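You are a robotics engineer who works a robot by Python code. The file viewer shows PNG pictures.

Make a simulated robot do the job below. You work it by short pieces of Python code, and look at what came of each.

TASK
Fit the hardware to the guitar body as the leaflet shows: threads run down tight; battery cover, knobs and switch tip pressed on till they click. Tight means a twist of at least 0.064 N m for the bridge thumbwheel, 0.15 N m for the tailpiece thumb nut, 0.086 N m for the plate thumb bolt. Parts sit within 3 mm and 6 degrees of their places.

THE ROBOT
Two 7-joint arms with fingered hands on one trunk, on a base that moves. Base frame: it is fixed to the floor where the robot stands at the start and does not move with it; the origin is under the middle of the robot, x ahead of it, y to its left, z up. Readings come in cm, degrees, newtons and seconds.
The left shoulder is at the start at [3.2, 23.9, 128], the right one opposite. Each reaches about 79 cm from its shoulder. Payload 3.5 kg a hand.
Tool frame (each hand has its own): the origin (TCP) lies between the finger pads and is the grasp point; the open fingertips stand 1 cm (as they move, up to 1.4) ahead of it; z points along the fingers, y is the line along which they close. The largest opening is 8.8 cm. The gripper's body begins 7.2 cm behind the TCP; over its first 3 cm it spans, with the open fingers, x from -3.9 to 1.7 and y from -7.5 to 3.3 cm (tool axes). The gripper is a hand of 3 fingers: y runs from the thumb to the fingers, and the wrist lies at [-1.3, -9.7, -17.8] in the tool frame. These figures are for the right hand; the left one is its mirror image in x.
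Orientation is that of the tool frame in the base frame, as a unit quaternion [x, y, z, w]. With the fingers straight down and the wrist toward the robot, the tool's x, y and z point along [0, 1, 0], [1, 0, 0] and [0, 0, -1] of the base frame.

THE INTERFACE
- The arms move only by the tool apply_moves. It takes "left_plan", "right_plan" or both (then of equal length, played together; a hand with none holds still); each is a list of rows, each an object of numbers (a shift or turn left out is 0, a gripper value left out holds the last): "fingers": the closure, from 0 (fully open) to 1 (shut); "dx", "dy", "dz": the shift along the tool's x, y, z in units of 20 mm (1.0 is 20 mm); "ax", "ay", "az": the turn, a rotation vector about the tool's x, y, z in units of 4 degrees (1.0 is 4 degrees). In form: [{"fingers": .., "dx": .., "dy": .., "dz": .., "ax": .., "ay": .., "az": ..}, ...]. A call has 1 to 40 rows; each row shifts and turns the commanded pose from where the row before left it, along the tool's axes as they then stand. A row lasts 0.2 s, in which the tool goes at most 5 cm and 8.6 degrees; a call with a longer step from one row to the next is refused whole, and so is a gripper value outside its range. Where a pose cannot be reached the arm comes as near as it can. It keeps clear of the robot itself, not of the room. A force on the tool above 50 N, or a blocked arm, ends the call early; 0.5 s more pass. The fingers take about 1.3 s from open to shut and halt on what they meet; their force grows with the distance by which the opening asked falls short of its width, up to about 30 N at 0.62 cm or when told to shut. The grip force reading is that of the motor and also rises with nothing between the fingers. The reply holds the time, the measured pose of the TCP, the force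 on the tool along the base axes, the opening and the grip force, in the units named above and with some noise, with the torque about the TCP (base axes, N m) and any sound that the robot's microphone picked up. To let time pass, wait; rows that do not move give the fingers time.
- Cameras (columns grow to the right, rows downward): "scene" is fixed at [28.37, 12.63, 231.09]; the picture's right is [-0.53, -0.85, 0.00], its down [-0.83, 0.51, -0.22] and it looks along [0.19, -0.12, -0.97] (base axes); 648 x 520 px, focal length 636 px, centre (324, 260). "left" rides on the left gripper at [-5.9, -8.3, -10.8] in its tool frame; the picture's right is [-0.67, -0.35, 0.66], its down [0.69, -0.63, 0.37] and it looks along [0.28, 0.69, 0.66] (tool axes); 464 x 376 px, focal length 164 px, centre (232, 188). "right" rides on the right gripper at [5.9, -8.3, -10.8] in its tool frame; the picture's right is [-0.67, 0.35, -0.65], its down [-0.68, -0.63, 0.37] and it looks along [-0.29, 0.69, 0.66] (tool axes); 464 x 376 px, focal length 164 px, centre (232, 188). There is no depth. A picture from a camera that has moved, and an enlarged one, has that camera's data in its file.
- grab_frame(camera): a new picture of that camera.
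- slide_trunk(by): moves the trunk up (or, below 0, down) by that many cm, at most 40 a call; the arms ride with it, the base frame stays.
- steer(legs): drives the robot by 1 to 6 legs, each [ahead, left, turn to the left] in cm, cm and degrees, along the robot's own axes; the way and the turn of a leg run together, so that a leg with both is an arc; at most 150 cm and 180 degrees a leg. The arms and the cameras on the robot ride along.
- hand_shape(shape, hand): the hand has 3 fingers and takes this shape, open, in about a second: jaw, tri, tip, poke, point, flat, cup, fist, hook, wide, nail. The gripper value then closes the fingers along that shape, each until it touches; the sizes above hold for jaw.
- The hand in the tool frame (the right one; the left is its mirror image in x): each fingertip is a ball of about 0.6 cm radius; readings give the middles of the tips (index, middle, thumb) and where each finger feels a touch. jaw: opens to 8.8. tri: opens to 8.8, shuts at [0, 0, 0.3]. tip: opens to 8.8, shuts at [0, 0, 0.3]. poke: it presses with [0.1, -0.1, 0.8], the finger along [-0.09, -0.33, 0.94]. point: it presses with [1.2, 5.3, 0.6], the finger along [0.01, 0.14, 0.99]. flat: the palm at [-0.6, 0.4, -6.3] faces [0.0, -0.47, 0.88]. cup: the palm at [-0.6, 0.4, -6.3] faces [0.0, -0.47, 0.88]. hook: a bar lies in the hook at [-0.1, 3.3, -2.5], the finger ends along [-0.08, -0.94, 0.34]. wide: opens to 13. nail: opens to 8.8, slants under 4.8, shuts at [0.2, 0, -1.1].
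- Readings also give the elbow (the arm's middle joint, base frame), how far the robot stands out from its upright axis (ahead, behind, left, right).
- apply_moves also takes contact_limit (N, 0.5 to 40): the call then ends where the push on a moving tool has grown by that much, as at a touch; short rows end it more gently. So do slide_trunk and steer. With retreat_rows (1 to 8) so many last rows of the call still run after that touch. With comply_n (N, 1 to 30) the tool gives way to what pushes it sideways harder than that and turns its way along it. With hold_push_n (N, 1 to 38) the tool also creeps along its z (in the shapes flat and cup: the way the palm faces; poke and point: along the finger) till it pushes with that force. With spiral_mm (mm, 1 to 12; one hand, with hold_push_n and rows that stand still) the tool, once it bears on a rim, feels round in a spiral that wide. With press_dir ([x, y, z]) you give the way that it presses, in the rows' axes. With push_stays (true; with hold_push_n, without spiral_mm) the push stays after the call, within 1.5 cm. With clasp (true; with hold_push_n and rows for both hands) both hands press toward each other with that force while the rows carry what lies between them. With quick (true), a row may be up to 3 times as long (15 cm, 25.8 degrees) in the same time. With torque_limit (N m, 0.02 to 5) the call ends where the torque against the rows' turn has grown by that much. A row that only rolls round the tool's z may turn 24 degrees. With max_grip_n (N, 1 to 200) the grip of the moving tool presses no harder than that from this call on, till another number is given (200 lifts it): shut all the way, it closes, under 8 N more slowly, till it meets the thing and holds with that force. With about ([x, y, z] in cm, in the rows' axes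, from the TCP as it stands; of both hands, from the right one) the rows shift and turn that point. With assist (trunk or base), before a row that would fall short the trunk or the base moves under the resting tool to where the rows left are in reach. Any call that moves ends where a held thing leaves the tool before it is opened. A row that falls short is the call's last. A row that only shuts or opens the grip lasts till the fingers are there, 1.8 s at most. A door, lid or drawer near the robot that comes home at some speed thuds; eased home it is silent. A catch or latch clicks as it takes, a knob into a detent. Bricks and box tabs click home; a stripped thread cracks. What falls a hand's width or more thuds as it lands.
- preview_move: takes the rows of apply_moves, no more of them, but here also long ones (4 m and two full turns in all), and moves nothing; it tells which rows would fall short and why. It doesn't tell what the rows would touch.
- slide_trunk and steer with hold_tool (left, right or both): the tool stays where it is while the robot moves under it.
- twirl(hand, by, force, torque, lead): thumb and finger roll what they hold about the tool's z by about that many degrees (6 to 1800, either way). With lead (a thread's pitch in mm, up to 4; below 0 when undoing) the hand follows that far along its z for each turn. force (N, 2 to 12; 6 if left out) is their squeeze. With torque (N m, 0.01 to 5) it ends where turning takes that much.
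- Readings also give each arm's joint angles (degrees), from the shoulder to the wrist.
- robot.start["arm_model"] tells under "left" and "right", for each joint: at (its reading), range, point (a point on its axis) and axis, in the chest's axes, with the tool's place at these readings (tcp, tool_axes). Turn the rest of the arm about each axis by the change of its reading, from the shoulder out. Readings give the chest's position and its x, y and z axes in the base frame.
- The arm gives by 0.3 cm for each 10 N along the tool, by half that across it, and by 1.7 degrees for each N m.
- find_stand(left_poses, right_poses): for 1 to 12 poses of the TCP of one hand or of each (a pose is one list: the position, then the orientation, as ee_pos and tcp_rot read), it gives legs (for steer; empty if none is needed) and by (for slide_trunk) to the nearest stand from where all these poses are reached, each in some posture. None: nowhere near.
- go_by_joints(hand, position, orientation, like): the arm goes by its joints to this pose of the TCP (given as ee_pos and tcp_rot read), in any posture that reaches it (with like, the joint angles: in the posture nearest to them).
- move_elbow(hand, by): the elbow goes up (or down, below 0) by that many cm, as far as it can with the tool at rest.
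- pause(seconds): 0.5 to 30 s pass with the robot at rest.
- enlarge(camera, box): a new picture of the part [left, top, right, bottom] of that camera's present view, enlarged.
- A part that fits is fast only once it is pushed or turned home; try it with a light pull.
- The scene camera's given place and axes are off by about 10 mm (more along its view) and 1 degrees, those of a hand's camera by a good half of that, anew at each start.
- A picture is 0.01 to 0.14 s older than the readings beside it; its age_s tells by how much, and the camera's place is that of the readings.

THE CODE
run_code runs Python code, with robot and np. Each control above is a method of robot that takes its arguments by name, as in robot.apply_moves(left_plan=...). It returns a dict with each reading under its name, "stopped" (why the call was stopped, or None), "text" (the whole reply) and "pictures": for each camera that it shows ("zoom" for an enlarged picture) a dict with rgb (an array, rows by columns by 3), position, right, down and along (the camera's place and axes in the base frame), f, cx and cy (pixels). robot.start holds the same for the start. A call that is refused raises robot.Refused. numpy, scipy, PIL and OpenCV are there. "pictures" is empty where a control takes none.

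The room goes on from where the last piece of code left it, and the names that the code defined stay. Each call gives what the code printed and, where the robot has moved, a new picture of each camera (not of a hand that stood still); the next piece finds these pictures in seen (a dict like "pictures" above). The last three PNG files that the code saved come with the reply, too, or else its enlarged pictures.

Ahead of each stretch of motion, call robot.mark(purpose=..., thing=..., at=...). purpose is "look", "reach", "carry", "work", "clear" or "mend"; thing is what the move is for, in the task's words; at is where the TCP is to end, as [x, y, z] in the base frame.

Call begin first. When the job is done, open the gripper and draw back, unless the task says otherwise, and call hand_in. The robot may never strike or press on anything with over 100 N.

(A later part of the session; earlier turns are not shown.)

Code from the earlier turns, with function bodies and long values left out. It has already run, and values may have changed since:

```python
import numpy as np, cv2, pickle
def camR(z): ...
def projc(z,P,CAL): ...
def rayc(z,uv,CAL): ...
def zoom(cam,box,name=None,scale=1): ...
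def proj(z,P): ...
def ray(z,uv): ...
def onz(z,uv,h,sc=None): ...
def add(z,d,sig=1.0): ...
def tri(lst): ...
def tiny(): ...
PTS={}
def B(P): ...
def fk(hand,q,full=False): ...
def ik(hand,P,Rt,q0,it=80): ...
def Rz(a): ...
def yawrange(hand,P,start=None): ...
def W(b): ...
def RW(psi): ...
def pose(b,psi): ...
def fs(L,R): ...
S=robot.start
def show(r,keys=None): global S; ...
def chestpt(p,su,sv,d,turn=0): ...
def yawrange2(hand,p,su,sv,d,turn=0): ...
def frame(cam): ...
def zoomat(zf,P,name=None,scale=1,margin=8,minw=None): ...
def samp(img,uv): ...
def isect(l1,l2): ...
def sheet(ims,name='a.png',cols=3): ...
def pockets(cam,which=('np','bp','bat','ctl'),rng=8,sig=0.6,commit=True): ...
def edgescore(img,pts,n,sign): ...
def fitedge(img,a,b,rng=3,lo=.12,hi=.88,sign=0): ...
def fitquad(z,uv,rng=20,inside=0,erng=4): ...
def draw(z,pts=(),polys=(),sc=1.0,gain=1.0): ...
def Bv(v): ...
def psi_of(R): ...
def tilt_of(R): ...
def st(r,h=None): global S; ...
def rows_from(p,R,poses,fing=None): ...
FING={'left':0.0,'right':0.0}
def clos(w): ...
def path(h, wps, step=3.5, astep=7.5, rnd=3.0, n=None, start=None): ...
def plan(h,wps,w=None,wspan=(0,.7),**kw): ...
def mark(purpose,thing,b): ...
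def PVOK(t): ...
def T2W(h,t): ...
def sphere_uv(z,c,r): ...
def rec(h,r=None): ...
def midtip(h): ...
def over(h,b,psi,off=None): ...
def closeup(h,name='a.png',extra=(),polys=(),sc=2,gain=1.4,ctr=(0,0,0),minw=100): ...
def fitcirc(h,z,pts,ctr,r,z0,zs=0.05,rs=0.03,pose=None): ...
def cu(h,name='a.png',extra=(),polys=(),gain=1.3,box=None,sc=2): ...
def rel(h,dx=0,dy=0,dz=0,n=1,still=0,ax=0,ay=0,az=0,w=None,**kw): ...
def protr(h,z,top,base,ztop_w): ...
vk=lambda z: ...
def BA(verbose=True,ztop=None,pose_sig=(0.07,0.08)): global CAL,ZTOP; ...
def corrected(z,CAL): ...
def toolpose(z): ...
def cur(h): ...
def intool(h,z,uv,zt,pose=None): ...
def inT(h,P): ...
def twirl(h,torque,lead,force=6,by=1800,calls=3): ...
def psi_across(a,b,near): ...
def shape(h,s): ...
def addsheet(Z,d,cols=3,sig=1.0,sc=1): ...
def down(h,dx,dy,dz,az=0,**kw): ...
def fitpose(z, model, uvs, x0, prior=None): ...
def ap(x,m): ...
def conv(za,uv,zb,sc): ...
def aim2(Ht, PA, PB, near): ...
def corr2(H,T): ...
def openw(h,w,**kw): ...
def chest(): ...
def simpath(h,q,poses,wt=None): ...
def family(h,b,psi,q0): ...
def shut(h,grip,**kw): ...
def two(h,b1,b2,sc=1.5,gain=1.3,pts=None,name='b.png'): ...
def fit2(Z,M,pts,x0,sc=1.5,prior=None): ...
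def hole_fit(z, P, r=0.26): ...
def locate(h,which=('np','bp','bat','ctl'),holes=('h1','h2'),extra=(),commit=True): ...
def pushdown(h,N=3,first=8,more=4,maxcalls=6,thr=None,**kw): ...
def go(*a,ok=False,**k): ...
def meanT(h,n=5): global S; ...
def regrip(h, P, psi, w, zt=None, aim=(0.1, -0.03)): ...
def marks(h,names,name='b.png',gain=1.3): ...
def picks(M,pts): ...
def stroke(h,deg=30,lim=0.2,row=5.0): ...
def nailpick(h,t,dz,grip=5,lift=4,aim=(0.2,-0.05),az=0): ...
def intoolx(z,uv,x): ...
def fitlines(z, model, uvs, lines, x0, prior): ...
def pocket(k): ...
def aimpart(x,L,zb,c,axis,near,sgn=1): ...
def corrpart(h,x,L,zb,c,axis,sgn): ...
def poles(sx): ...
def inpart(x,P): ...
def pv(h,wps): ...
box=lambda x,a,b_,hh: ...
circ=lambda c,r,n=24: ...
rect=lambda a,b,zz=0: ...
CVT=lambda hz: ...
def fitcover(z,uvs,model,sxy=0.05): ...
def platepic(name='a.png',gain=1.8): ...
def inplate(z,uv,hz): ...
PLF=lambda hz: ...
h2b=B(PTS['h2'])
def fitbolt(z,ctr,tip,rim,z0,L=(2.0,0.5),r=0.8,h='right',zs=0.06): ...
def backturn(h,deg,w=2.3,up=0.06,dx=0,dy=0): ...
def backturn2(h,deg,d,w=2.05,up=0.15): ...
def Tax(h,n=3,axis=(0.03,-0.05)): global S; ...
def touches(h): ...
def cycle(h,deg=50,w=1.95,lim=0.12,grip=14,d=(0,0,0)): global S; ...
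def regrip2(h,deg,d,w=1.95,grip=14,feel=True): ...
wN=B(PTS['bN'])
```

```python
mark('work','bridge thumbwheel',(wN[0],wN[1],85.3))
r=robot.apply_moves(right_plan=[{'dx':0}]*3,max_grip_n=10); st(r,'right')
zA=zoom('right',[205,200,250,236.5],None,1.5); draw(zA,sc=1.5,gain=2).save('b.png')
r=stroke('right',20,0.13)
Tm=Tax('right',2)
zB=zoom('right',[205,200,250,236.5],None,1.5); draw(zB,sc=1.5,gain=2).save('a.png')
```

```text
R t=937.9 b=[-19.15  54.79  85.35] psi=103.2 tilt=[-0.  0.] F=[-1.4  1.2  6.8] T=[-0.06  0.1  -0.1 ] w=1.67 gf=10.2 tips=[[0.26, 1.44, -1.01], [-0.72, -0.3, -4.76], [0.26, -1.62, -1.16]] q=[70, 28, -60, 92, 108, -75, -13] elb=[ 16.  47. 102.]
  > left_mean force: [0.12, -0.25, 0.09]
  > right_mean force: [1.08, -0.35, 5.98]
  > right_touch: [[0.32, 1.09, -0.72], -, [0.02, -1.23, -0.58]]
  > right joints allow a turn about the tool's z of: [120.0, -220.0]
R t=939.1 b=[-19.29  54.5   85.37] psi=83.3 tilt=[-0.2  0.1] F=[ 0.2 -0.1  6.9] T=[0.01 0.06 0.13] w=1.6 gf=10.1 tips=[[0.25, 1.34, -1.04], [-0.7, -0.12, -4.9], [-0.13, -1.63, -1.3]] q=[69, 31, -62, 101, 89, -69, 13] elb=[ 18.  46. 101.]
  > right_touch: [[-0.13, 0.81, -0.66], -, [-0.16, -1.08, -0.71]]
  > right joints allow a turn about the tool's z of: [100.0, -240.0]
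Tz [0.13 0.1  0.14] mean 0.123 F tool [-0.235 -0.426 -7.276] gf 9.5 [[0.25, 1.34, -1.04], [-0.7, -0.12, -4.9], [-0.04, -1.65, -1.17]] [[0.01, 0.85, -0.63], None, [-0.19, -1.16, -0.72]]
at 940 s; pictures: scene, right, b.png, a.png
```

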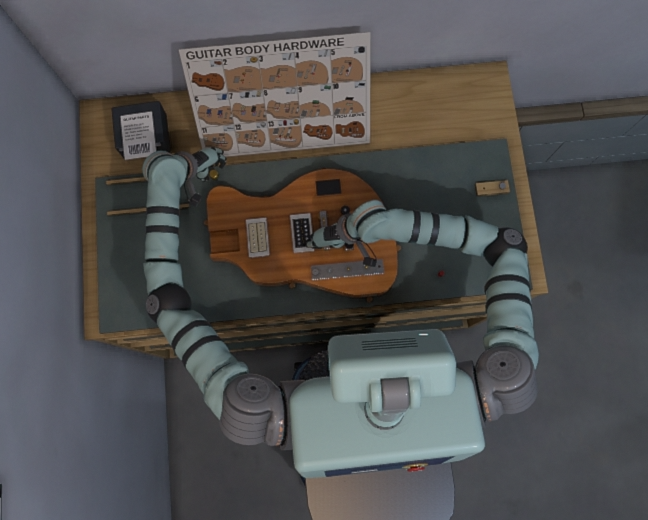

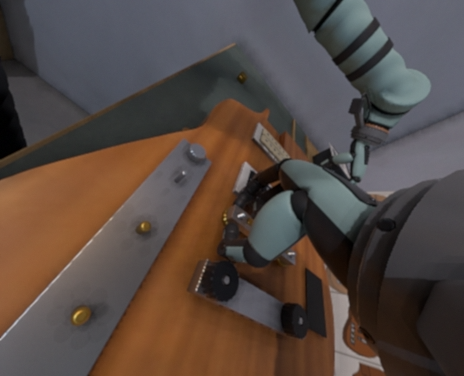

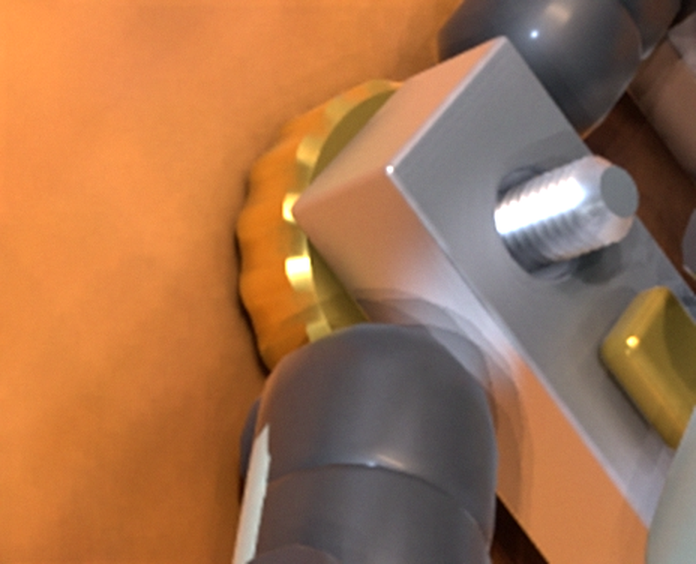

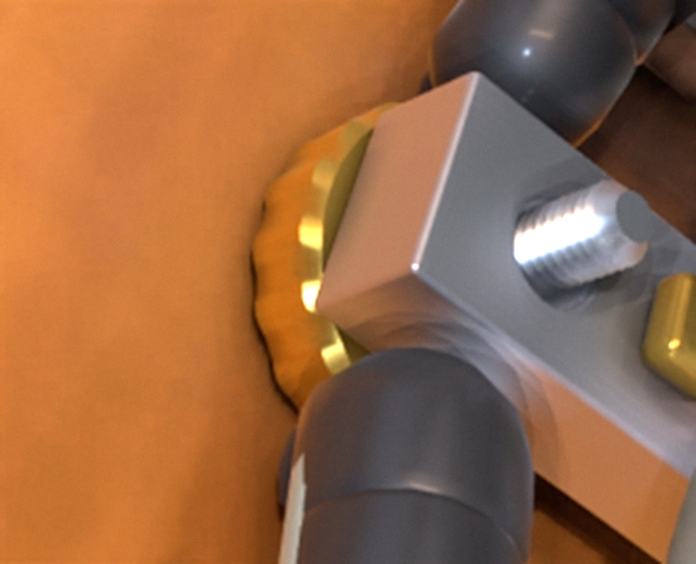

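```python
mark('clear','bridge thumbwheel',(wN[0],wN[1],90))
FING['right']=clos(2.6)
st(robot.apply_moves(right_plan=[{'fingers':float(clos(2.6)),'dz':-0.08},{'dz':-0.03},{'dz':-0.03},{'dz':-0.2},{'dz':-0.6},{'dz':-0.9}]),'right')
zw=closeup('right','b.png',sc=2.0,ctr=(0,0,3),minw=120,gain=1.6)
b2=B(PTS['bolt2']); b2[2]=83.54
xy=over('right',b2,45,(0.2,-0.05)); b0=B(cur('right')[0])
mark('reach','thumb bolt',(*xy,82.3))
go('right',[(b0[0]+1,b0[1],91.3,82),(xy[0]-3,xy[1]-1,90.5,47),(*xy,84.0,45)],w=2.9)
z8=closeup('right','a.png',sc=2.2,ctr=(0,0,0.4),minw=90,gain=1.6,polys=[circ(np.r_[PTS['bolt2'][:2],83.54],.72)])
```

```text
R t=941.8 b=[-19.07  54.63  88.82] psi=83.1 tilt=[-0.   0.1] F=[0.3 0.5 0.1] T=[ 0.   -0.01 -0.03] w=2.61 gf=0.1 tips=[[0.2, 1.93, -1.01], [-0.69, -0.28, -4.5], [0.09, -1.94, -1.07]] q=[73, 33, -60, 103, 93, -72, 17] elb=[ 18.  47. 103.]
  > right joints allow a turn about the tool's z of: [100.0, -110.0]
R t=946.4 b=[25.8  66.21 84.24] psi=45.4 tilt=[0.1 0.3] F=[0.5 0.3 0.1] T=[0.   0.01 0.  ] w=2.83 gf=0.2 tips=[[0.09, 1.99, -1.03], [-0.69, -0.37, -4.07], [0.08, -2.04, -1.16]] q=[42, 74, -38, 81, 119, -60, -24] elb=[ 38.  32. 106.]
  > right joints allow a turn about the tool's z of: [130.0, -80.0]
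at 946 s; pictures: scene, right, b.png, a.png
```

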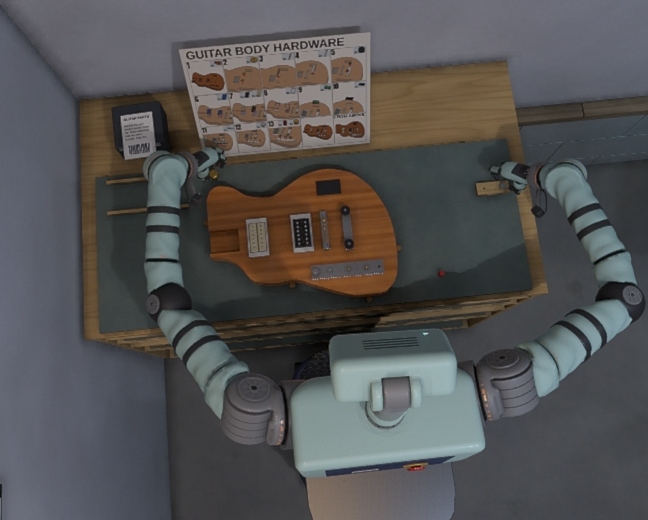

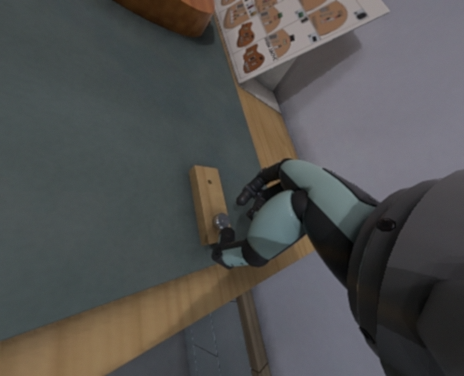

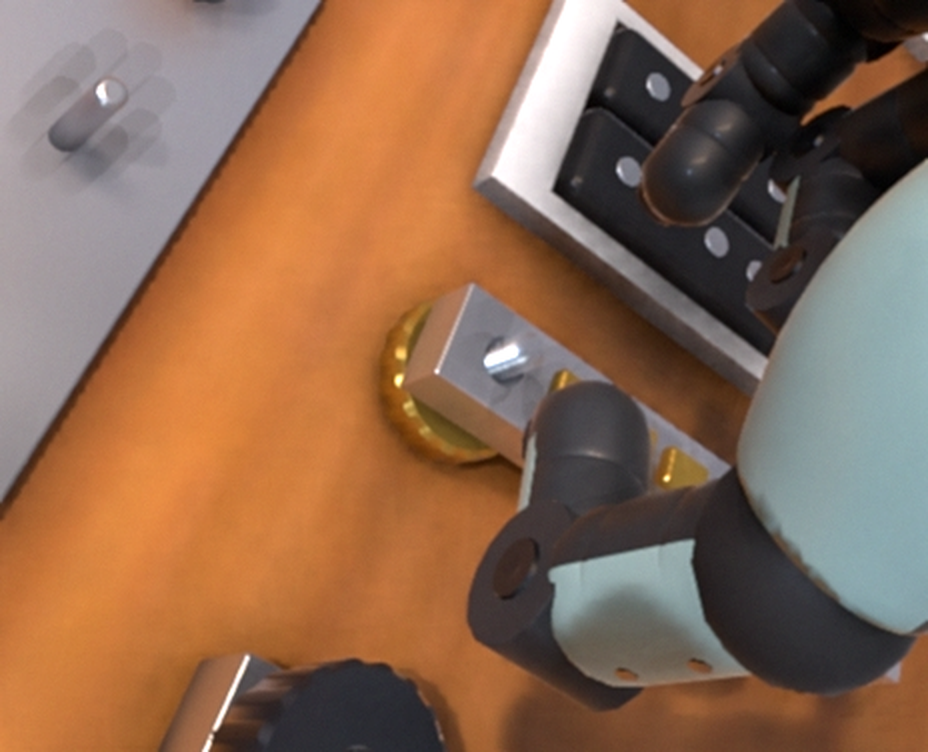

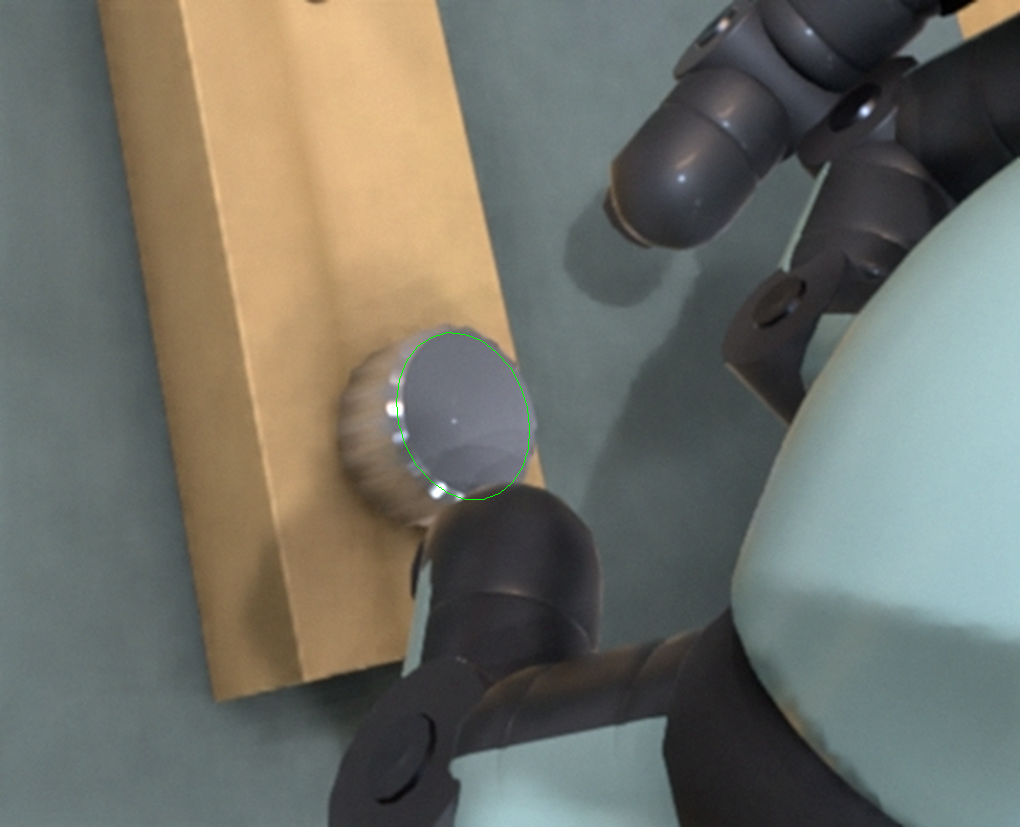

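```python
t=inT('right',onz(z8,(468,411),83.54)); print(t)
nailpick('right',t,t[2]+1.1,grip=6,lift=0,aim=(0.24,-0.08))
z=cu('right','b.png',gain=1.6)
T=touches('right'); print(T)
if len(T)==2 and abs(T[0][0]-T[1][0])<0.3 and T[0][1]-T[1][1]>1.4:
    mark('carry','thumb bolt',(h2b[0],h2b[1],85.5))
    st(robot.apply_moves(right_plan=[{'dz':-0.4},{'dz':-0.4},{'dz':-0.6},{'dz':-0.9},{'dz':-0.6}]),'right')
    z=cu('right','a.png',gain=1.6)
```

```text
[ 0.219 -0.056  0.698]
R t=949.6 b=[25.78 66.25 82.26] psi=45.0 tilt=[0.1 0.2] F=[0.1 0.2 4.3] T=[0.04 0.06 0.02] w=2.93 gf=0.0 tips=[[0.11, 2.07, -1.15], [-0.69, -0.37, -4.07], [0.08, -2.04, -1.16]] q=[41, 72, -38, 80, 118, -59, -26] elb=[ 37.  32. 105.]
  > left_mean force: [-0.08, -0.26, 0.24]
  > right_mean force: [-0.01, 0.14, 2.68]
  > right_touch: [[0.39, 1.86, -0.51], -, [-0.13, -1.85, -0.48]]
  > right joints allow a turn about the tool's z of: [130.0, -70.0]
R t=950.7 b=[25.82 66.26 82.46] psi=44.9 tilt=[0.1 0.2] F=[-0.4  1.3  3.4] T=[-0.01  0.03 -0.02] w=1.18 gf=5.4 tips=[[0.23, 1.03, -0.94], [-0.69, -0.37, -4.07], [0.14, -1.52, -1.05]] q=[41, 72, -38, 80, 118, -59, -26] elb=[ 37.  32. 105.]
  > left_mean force: [-0.03, 0.03, 0.11]
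  > right_mean force: [1.02, 0.0, 2.79]
  > right_touch: [[0.44, 0.58, -0.67], -, [0.1, -0.97, -1.09]]
  > right joints allow a turn about the tool's z of: [130.0, -70.0]
[[0.44, 0.58, -0.67], [0.1, -0.97, -1.09]]
at 951 s; pictures: scene, right, b.png
```

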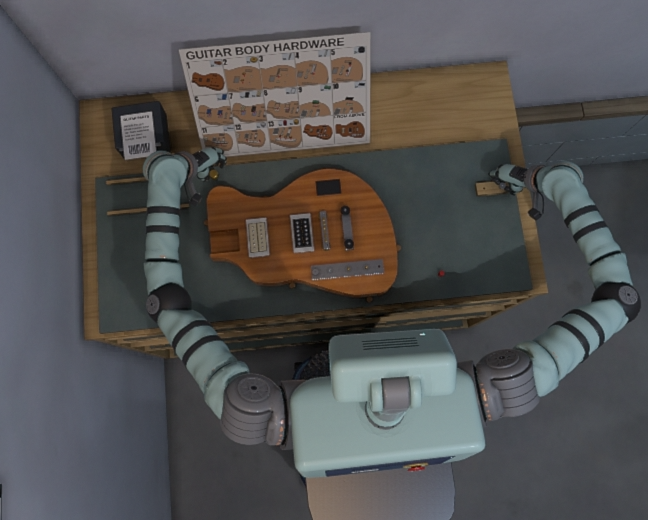

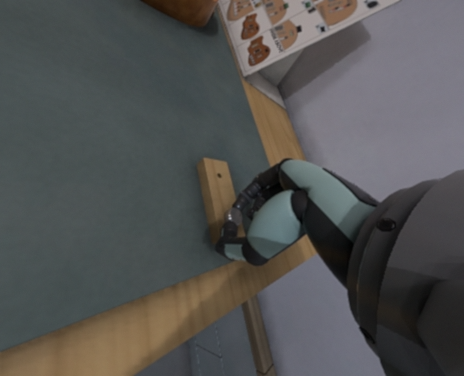

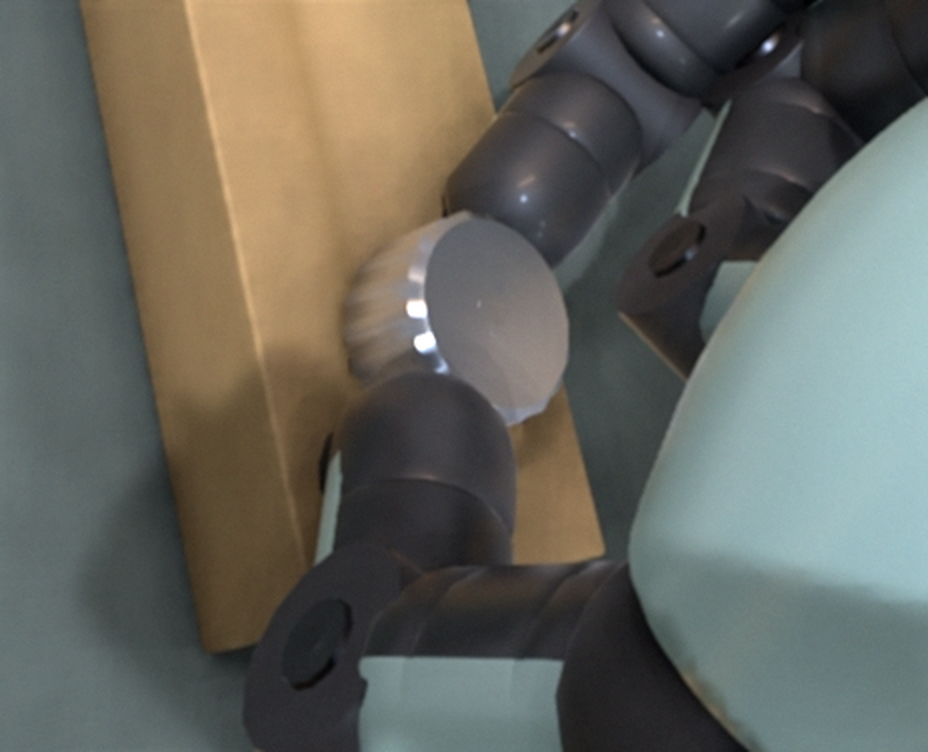

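```python
mark('carry','thumb bolt',(h2b[0],h2b[1],85.5))
st(robot.apply_moves(right_plan=[{'dz':-0.4},{'dz':-0.4},{'dz':-0.6},{'dz':-0.9},{'dz':-0.6}]),'right')
z=cu('right','b.png',gain=1.6)
T=touches('right')
if len(T)==2 and T[0][1]-T[1][1]>1.4:
    HT2=np.r_[(PTS['qh2'][:2]+PTS['h2'][:2])/2,85.76]
    xy=over('right',B(HT2),45,(0.26,-0.25))
    go('right',[(21.5,63.7,90.3,45),(xy[0]+2.5,xy[1]+1.2,90.3,45),(*xy,87.2,45)])
    z=cu('right','a.png',gain=1.5,extra=[PTS['qh2']],polys=[circ(PTS['qh2'],.29)])
    M=marks('right',['qh2','qsA','qsB','qNR'],name='c.png',gain=1.3)
```

```text
R t=952.3 b=[25.74 66.24 87.75] psi=44.9 tilt=[0.1 0.1] F=[-0.9 -0.1  0.1] T=[ 0.02 -0.02  0.  ] w=1.1 gf=5.8 tips=[[0.15, 0.98, -1.12], [-0.73, -0.18, -4.84], [0.2, -1.43, -1.19]] q=[45, 77, -37, 84, 121, -64, -20] elb=[ 38.  31. 108.]
  > right_touch: [[0.16, 0.55, -0.93], -, [0.23, -1.0, -1.09]]
  > right joints allow a turn about the tool's z of: [130.0, -90.0]
R t=956.2 b=[-7.15 48.79 87.47] psi=45.0 tilt=[0.1 0.1] F=[ 0.1 -0.2 -0.5] T=[-0.02  0.02  0.  ] w=1.01 gf=5.7 tips=[[0.33, 0.82, -1.13], [-0.73, -0.18, -4.84], [0.09, -1.39, -1.11]] q=[58, 52, -59, 137, 67, -87, 74] elb=[ 29.  41. 102.]
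  > right_touch: [[0.28, 0.56, -0.84], -, [0.09, -1.06, -1.03]]
  > right joints allow a turn about the tool's z of: [50.0, -300.0]
at 956 s; pictures: scene, right, b.png, a.png, c.png
```

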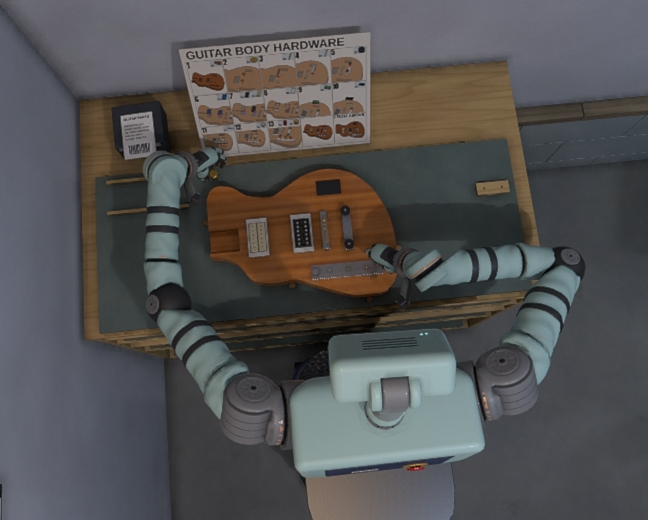

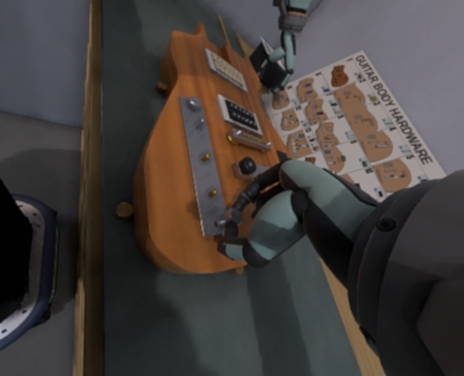

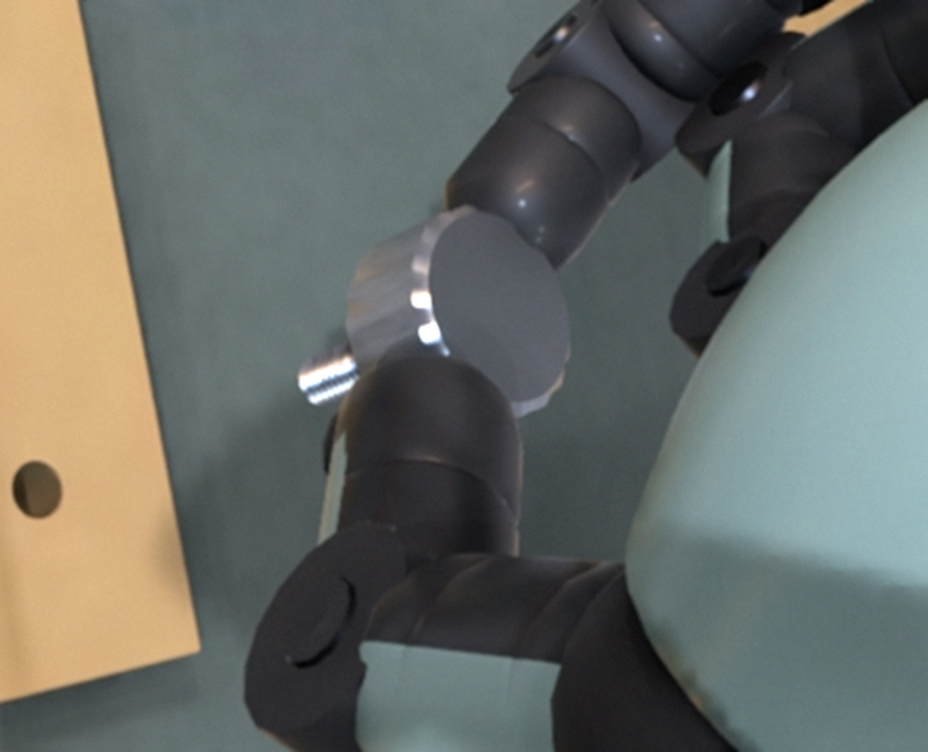

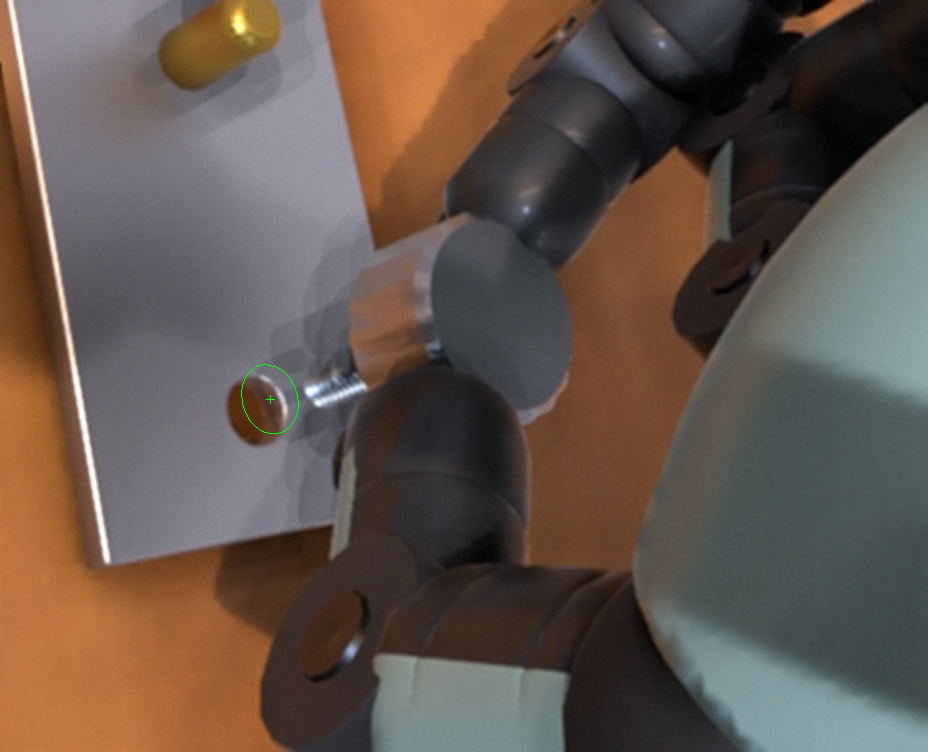

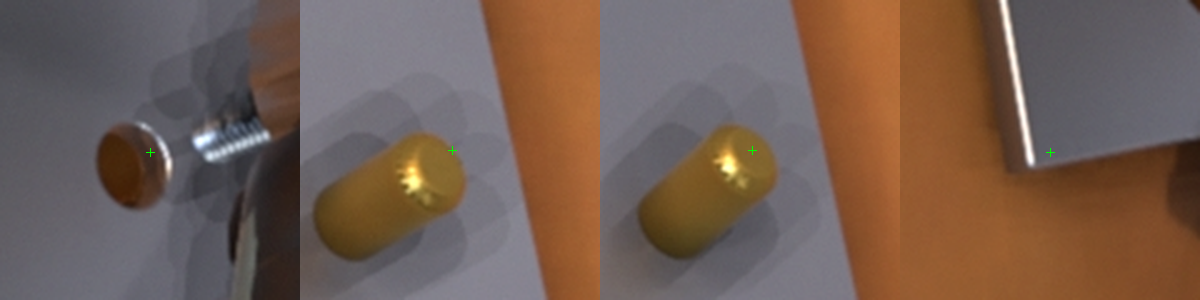

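```python
locate('right',which=(),holes=(),extra=picks(M,[(135,165),(438,167),(748,156),(1030,168)]))
top,nb,Lb=fitbolt(z,(502,314),(324,391),[((413,290),.1),((425,240),.1),((466,214),.08),((520,238),.05),((556,275),.05),((572,335),.05),((562,395),.08),((530,422),.1),((422,345),.1),((350,312),.8),((356,275),.8),((360,372),.8)],-1.3,L=(2.12,.04))
tipT=top+Lb*nb; th=inT('right',[PTS['qh2'],PTS['h2']]); print(th,intool('right',z,(258,410),th[0][2]))
d=intool('right',z,(258,410),th[0][2])-tipT; print(d)
st(robot.apply_moves(right_plan=[{'dx':float(d[0])/2,'dy':float(d[1])/2,'dz':float(d[2]-0.25)/4},{'dz':float(d[2]-0.25)/4}]),'right')
zz=zoom('right',[205,205,245,237.4],None,2); draw(zz,[],[],sc=2,gain=2.0).save('a.png')
M=marks('right',['qh2','qsA','qsB','qNR'],name='c.png',gain=1.3)
```

```text
locate right 4 corr [ 0.086 -0.073  0.069  0.017  0.001 -0.085] res {'qh2': 0.4, 'qsA': 2.2, 'qsB': 3.4, 'qNR': 1.3}
top [ 0.236 -0.213 -1.287] tilt [ 0.1  -3.05] +- [0.589 0.728] L 2.0898218448801074 0.029162044935970608 r 0.7903254013307174 tip [ 0.24  -0.324  0.8  ] res [-0.   0.1 -0.4  0.1 -0.7 -0.   0.5 -2.   1.  -0.5  0.5  0.1  0.2 -0.2  1.5 -0.5  0.2 -0.8 -0.3  0.  -0.5]
[[ 0.271 -0.291  1.671]
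 [ 0.339 -0.334  2.034]] [ 0.274 -0.293  1.671]
[0.035 0.031 0.872]
R t=956.9 b=[-7.14 48.81 86.75] psi=45.0 tilt=[0.2 0. ] F=[0.4 0.7 0.1] T=[ 0.01 -0.02  0.01] w=1.01 gf=5.9 tips=[[0.33, 0.82, -1.13], [-0.73, -0.18, -4.84], [0.09, -1.39, -1.11]] q=[57, 52, -59, 137, 66, -86, 73] elb=[ 29.  40. 102.]
  > right_touch: [[0.19, 0.6, -0.9], -, [0.09, -0.96, -1.11]]
  > right joints allow a turn about the tool's z of: [50.0, -290.0]
at 957 s; pictures: scene, right, a.png, c.png
```

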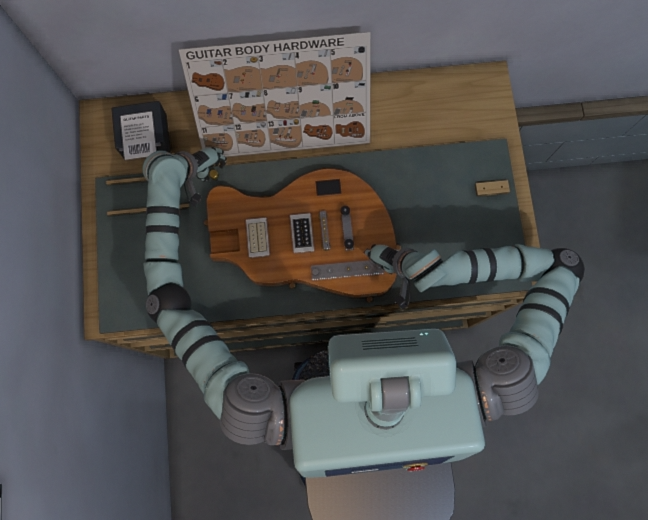

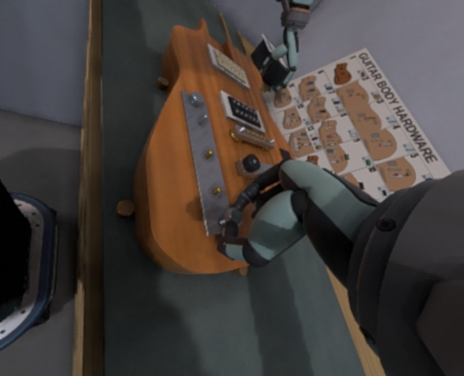

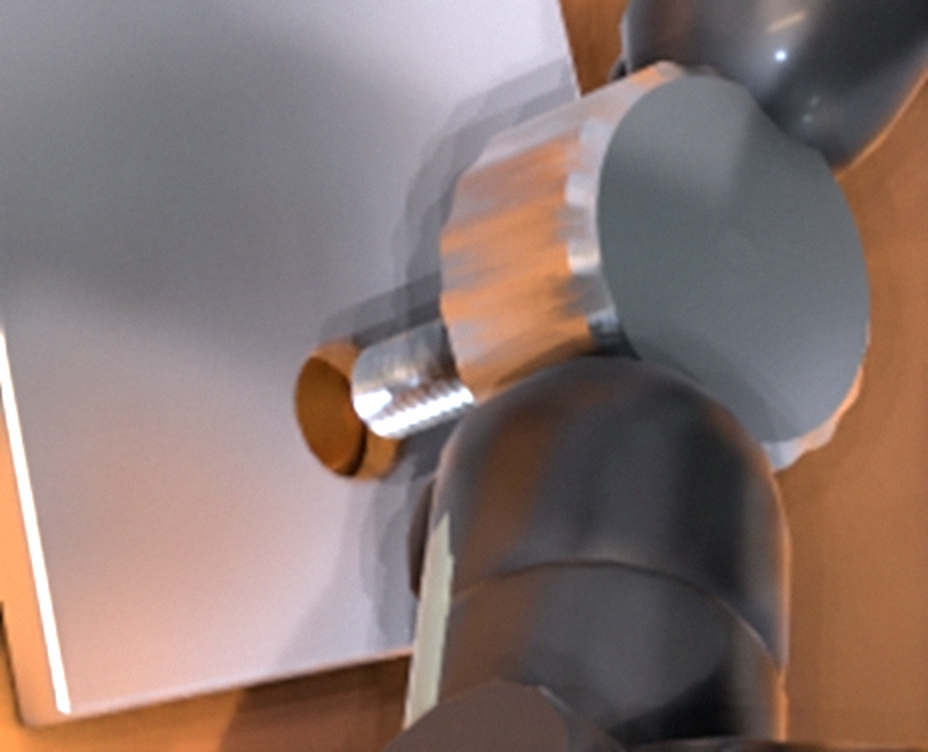

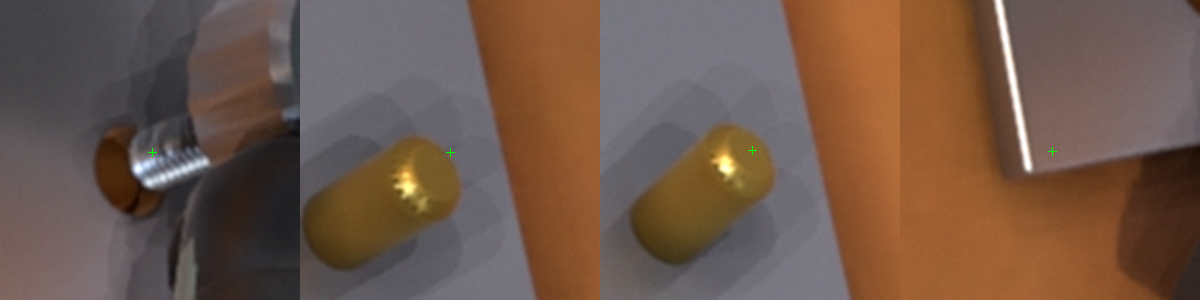

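```python
st(robot.apply_moves(right_plan=[{'dz':0.1,'dx':0.01,'dy':-0.01},{'dz':0.09},{'dx':0},{'dx':0}]),'right')
zz=zoom('right',[205,205,245,237.4],None,2); draw(zz,[],[],sc=2,gain=2.0).save('a.png')
```

```text
R t=957.8 b=[-7.23 48.75 86.35] psi=44.9 tilt=[0.1 0.1] F=[-0.4  0.1  0. ] T=[-0.   -0.02  0.  ] w=1.01 gf=6.0 tips=[[0.33, 0.82, -1.13], [-0.73, -0.18, -4.84], [0.23, -1.53, -1.08]] q=[57, 52, -60, 137, 65, -86, 73] elb=[ 29.  40. 101.]
  > left_mean force: [0.36, 0.11, 0.16]
  > right_mean force: [-0.09, 0.41, -0.31]
  > right_touch: [[0.17, 0.52, -1.02], -, [0.26, -1.04, -1.1]]
  > right joints allow a turn about the tool's z of: [50.0, -290.0]
at 958 s; pictures: scene, right, a.png
```

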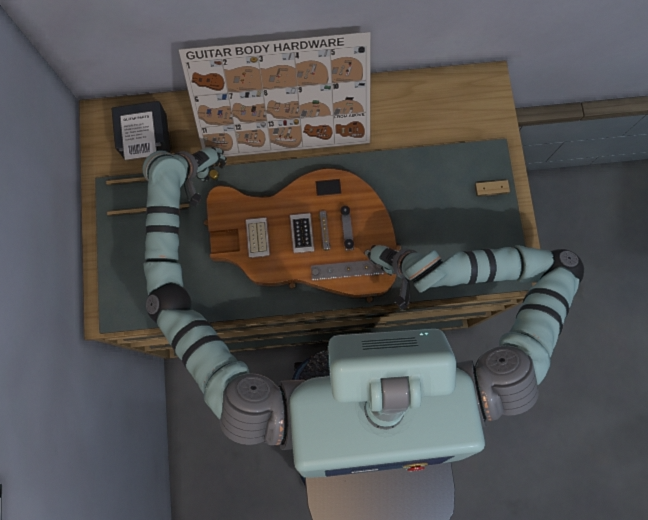

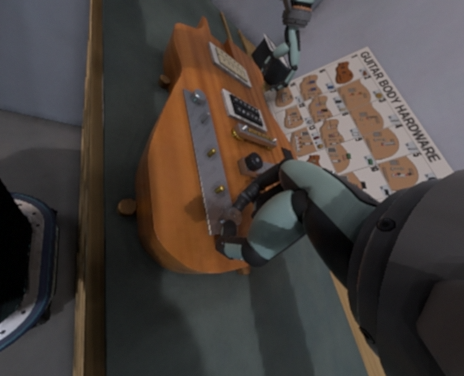

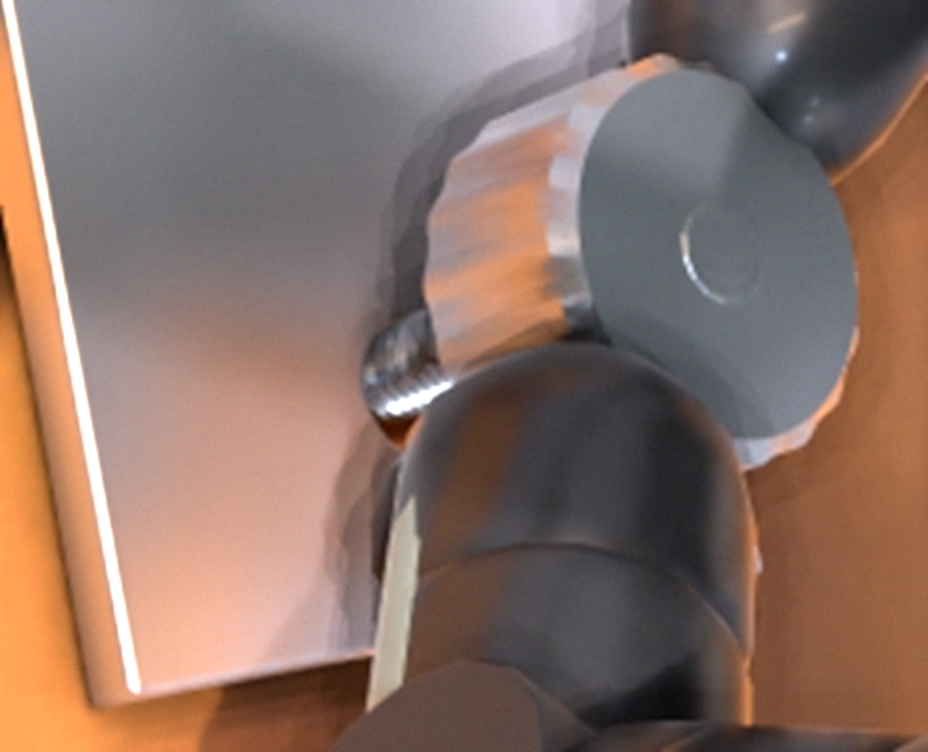

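```python
st(robot.apply_moves(right_plan=[{'dx':-0.012,'dy':-0.012}]*3+[{'dy':-0.006}]*3+[{'dx':0}]*6,hold_push_n=2.5),'right')
if S['right_mean force'][2]<1.2 or S['right_ee_pos'][2]>85.8: pushdown('right',2.5,first=4,more=3,maxcalls=2)
p,R=cur('right'); print(S['right_ee_pos'],R.T@np.array(S['right_mean force']))
zz=zoom('right',[205,205,245,237.4],None,2); draw(zz,[],[],sc=2,gain=2.0).save('a.png')
```

```text
R t=960.5 b=[-7.1  48.93 85.57] psi=44.9 tilt=[0.3 0.1] F=[-2.1  1.2  1.4] T=[-0.01 -0.   -0.05] w=1.1 gf=6.1 tips=[[0.24, 0.98, -1.22], [-0.73, -0.18, -4.84], [0.21, -1.38, -1.15]] q=[56, 52, -60, 136, 63, -85, 72] elb=[ 29.  40. 101.]
  > left_mean force: [-0.25, 0.04, 0.18]
  > right_mean force: [1.93, 0.46, 0.73]
  > right_touch: [[0.19, 0.63, -0.87], -, [0.05, -1.01, -1.17]]
  > right joints allow a turn about the tool's z of: [50.0, -290.0]
R t=962.3 b=[-7.11 48.91 85.55] psi=44.9 tilt=[0.3 0.2] F=[-0.9  2.8  2.1] T=[-0.01  0.   -0.01] w=1.1 gf=5.6 tips=[[0.24, 0.98, -1.22], [-0.73, -0.18, -4.84], [0.13, -1.37, -1.2]] q=[56, 52, -60, 136, 63, -85, 72] elb=[ 29.  40. 101.]
  > left_mean force: [0.22, 0.01, -0.36]
  > right_mean force: [2.2, 1.22, 1.88]
  > right_touch: [[0.14, 0.57, -0.71], -, [0.08, -0.97, -1.18]]
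  > right joints allow a turn about the tool's z of: [50.0, -290.0]
[47.23, -13.97, 85.48] [ 0.378  2.482 -1.887]
at 962 s; pictures: scene, right, a.png
```

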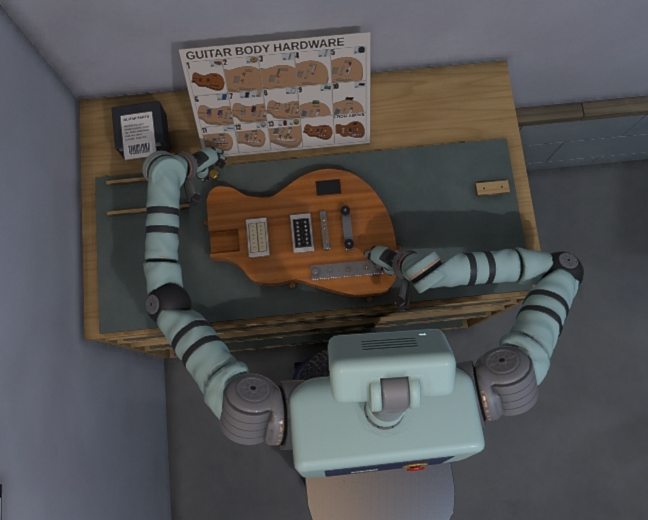

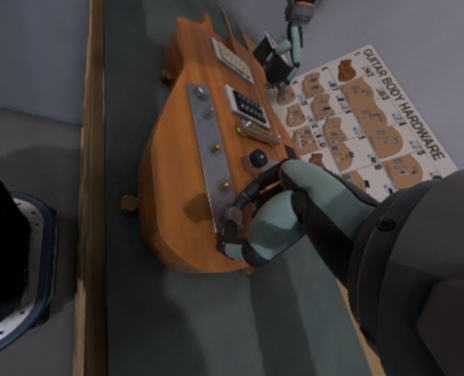

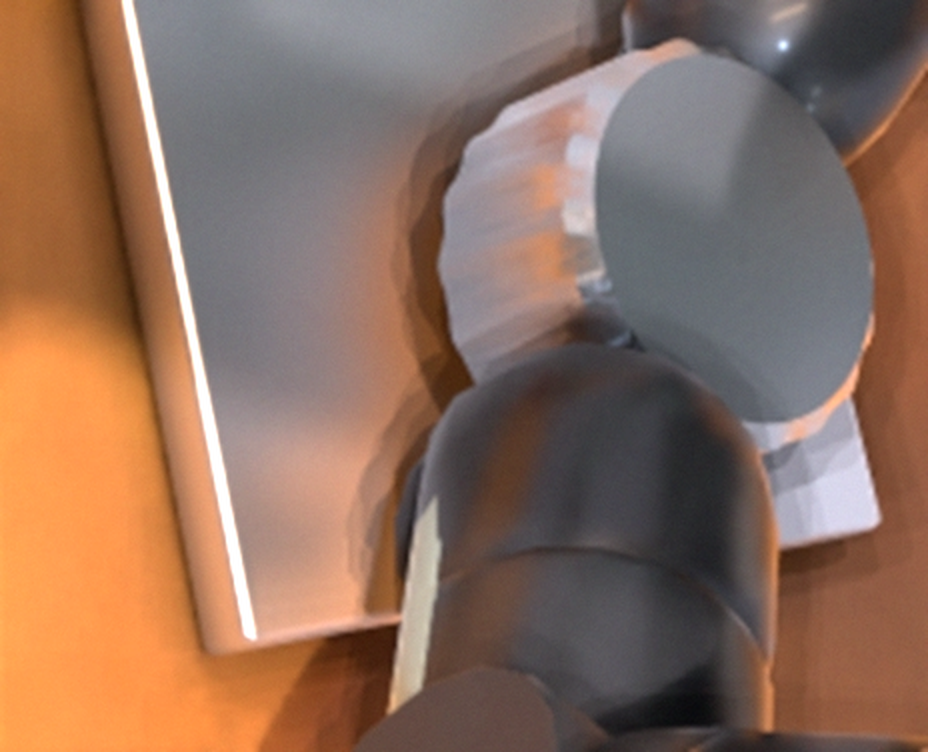

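```python
mark('work','thumb bolt',(h2b[0],h2b[1],85.45))
robot.apply_moves(right_plan=[{'dx':0.04,'dz':-0.03}])
r=twirl('right',0.045,0.25,force=6,by=1100,calls=1); print(r['right_ee_pos'])
zz=zoom('right',[205,205,245,237.4],None,2); draw(zz,[],[],sc=2,gain=2.0).save('a.png')
```

```text
R t=1021.9 b=[-7.12 48.67 85.6 ] psi=44.9 tilt=[0.2 0.1] F=[0.8 0.4 0.3] T=[-0.03 -0.01 -0.06] w=1.86 gf=0.0 tips=[[0.2, 1.47, -1.0], [-0.76, -0.24, -4.23], [0.22, -1.6, -1.21]] q=[56, 52, -60, 136, 63, -85, 72] elb=[ 29.  40. 101.]
  > fingers rolled: 1017.0
  > strokes: 30
[47.17, -13.91, 85.42]
at 1022 s; pictures: scene, right, a.png
```

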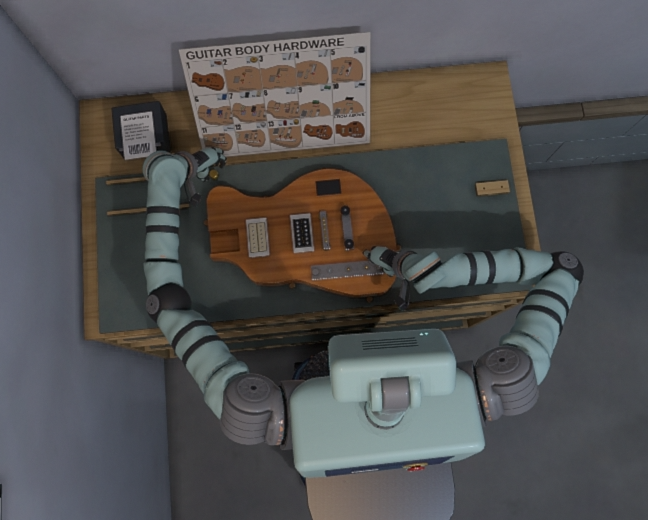

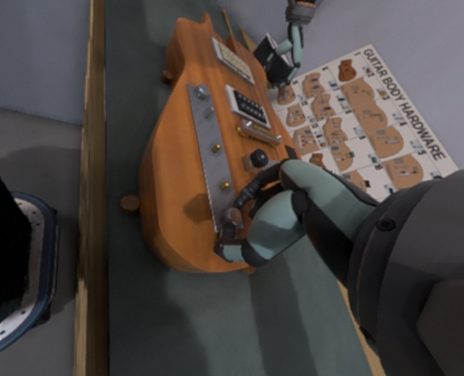

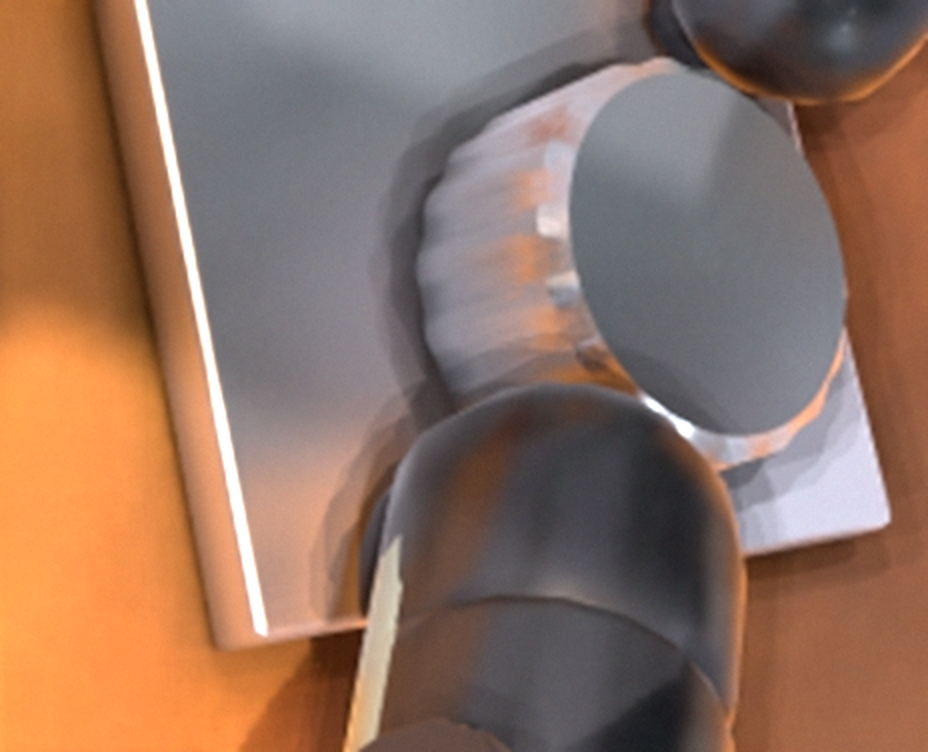

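```python
r=twirl('right',0.045,0.1,force=6,by=420,calls=1); print(r['right_ee_pos'])
zz=zoom('right',[205,205,245,237.4],None,2); draw(zz,[],[],sc=2,gain=2.0).save('a.png')
```

```text
R t=1105.9 b=[-6.33 48.36 86.11] psi=132.8 tilt=[-2.5 -0.7] F=[-0.9 -1.6 -0.3] T=[ 0.01 -0.    0.02] w=2.6 gf=0.1 tips=[[0.17, 1.94, -1.04], [-0.71, -0.24, -4.01], [0.21, -1.94, -1.08]] q=[69, 50, -64, 108, 134, -83, -45] elb=[ 27.  43. 105.]
  > left_mean force: [0.05, 0.1, 0.08]
  > right_mean force: [0.07, 0.4, 0.75]
  > right_touch: [[-0.26, 1.64, -0.46], -, -]
  > fingers rolled: 222.0
  > strokes: 7
  > stopped: the twist at the wrist rose to the torque asked for
  STOP the twist at the wrist rose to the torque asked for
[46.5, -14.66, 85.95]
at 1106 s; pictures: scene, right, a.png
```

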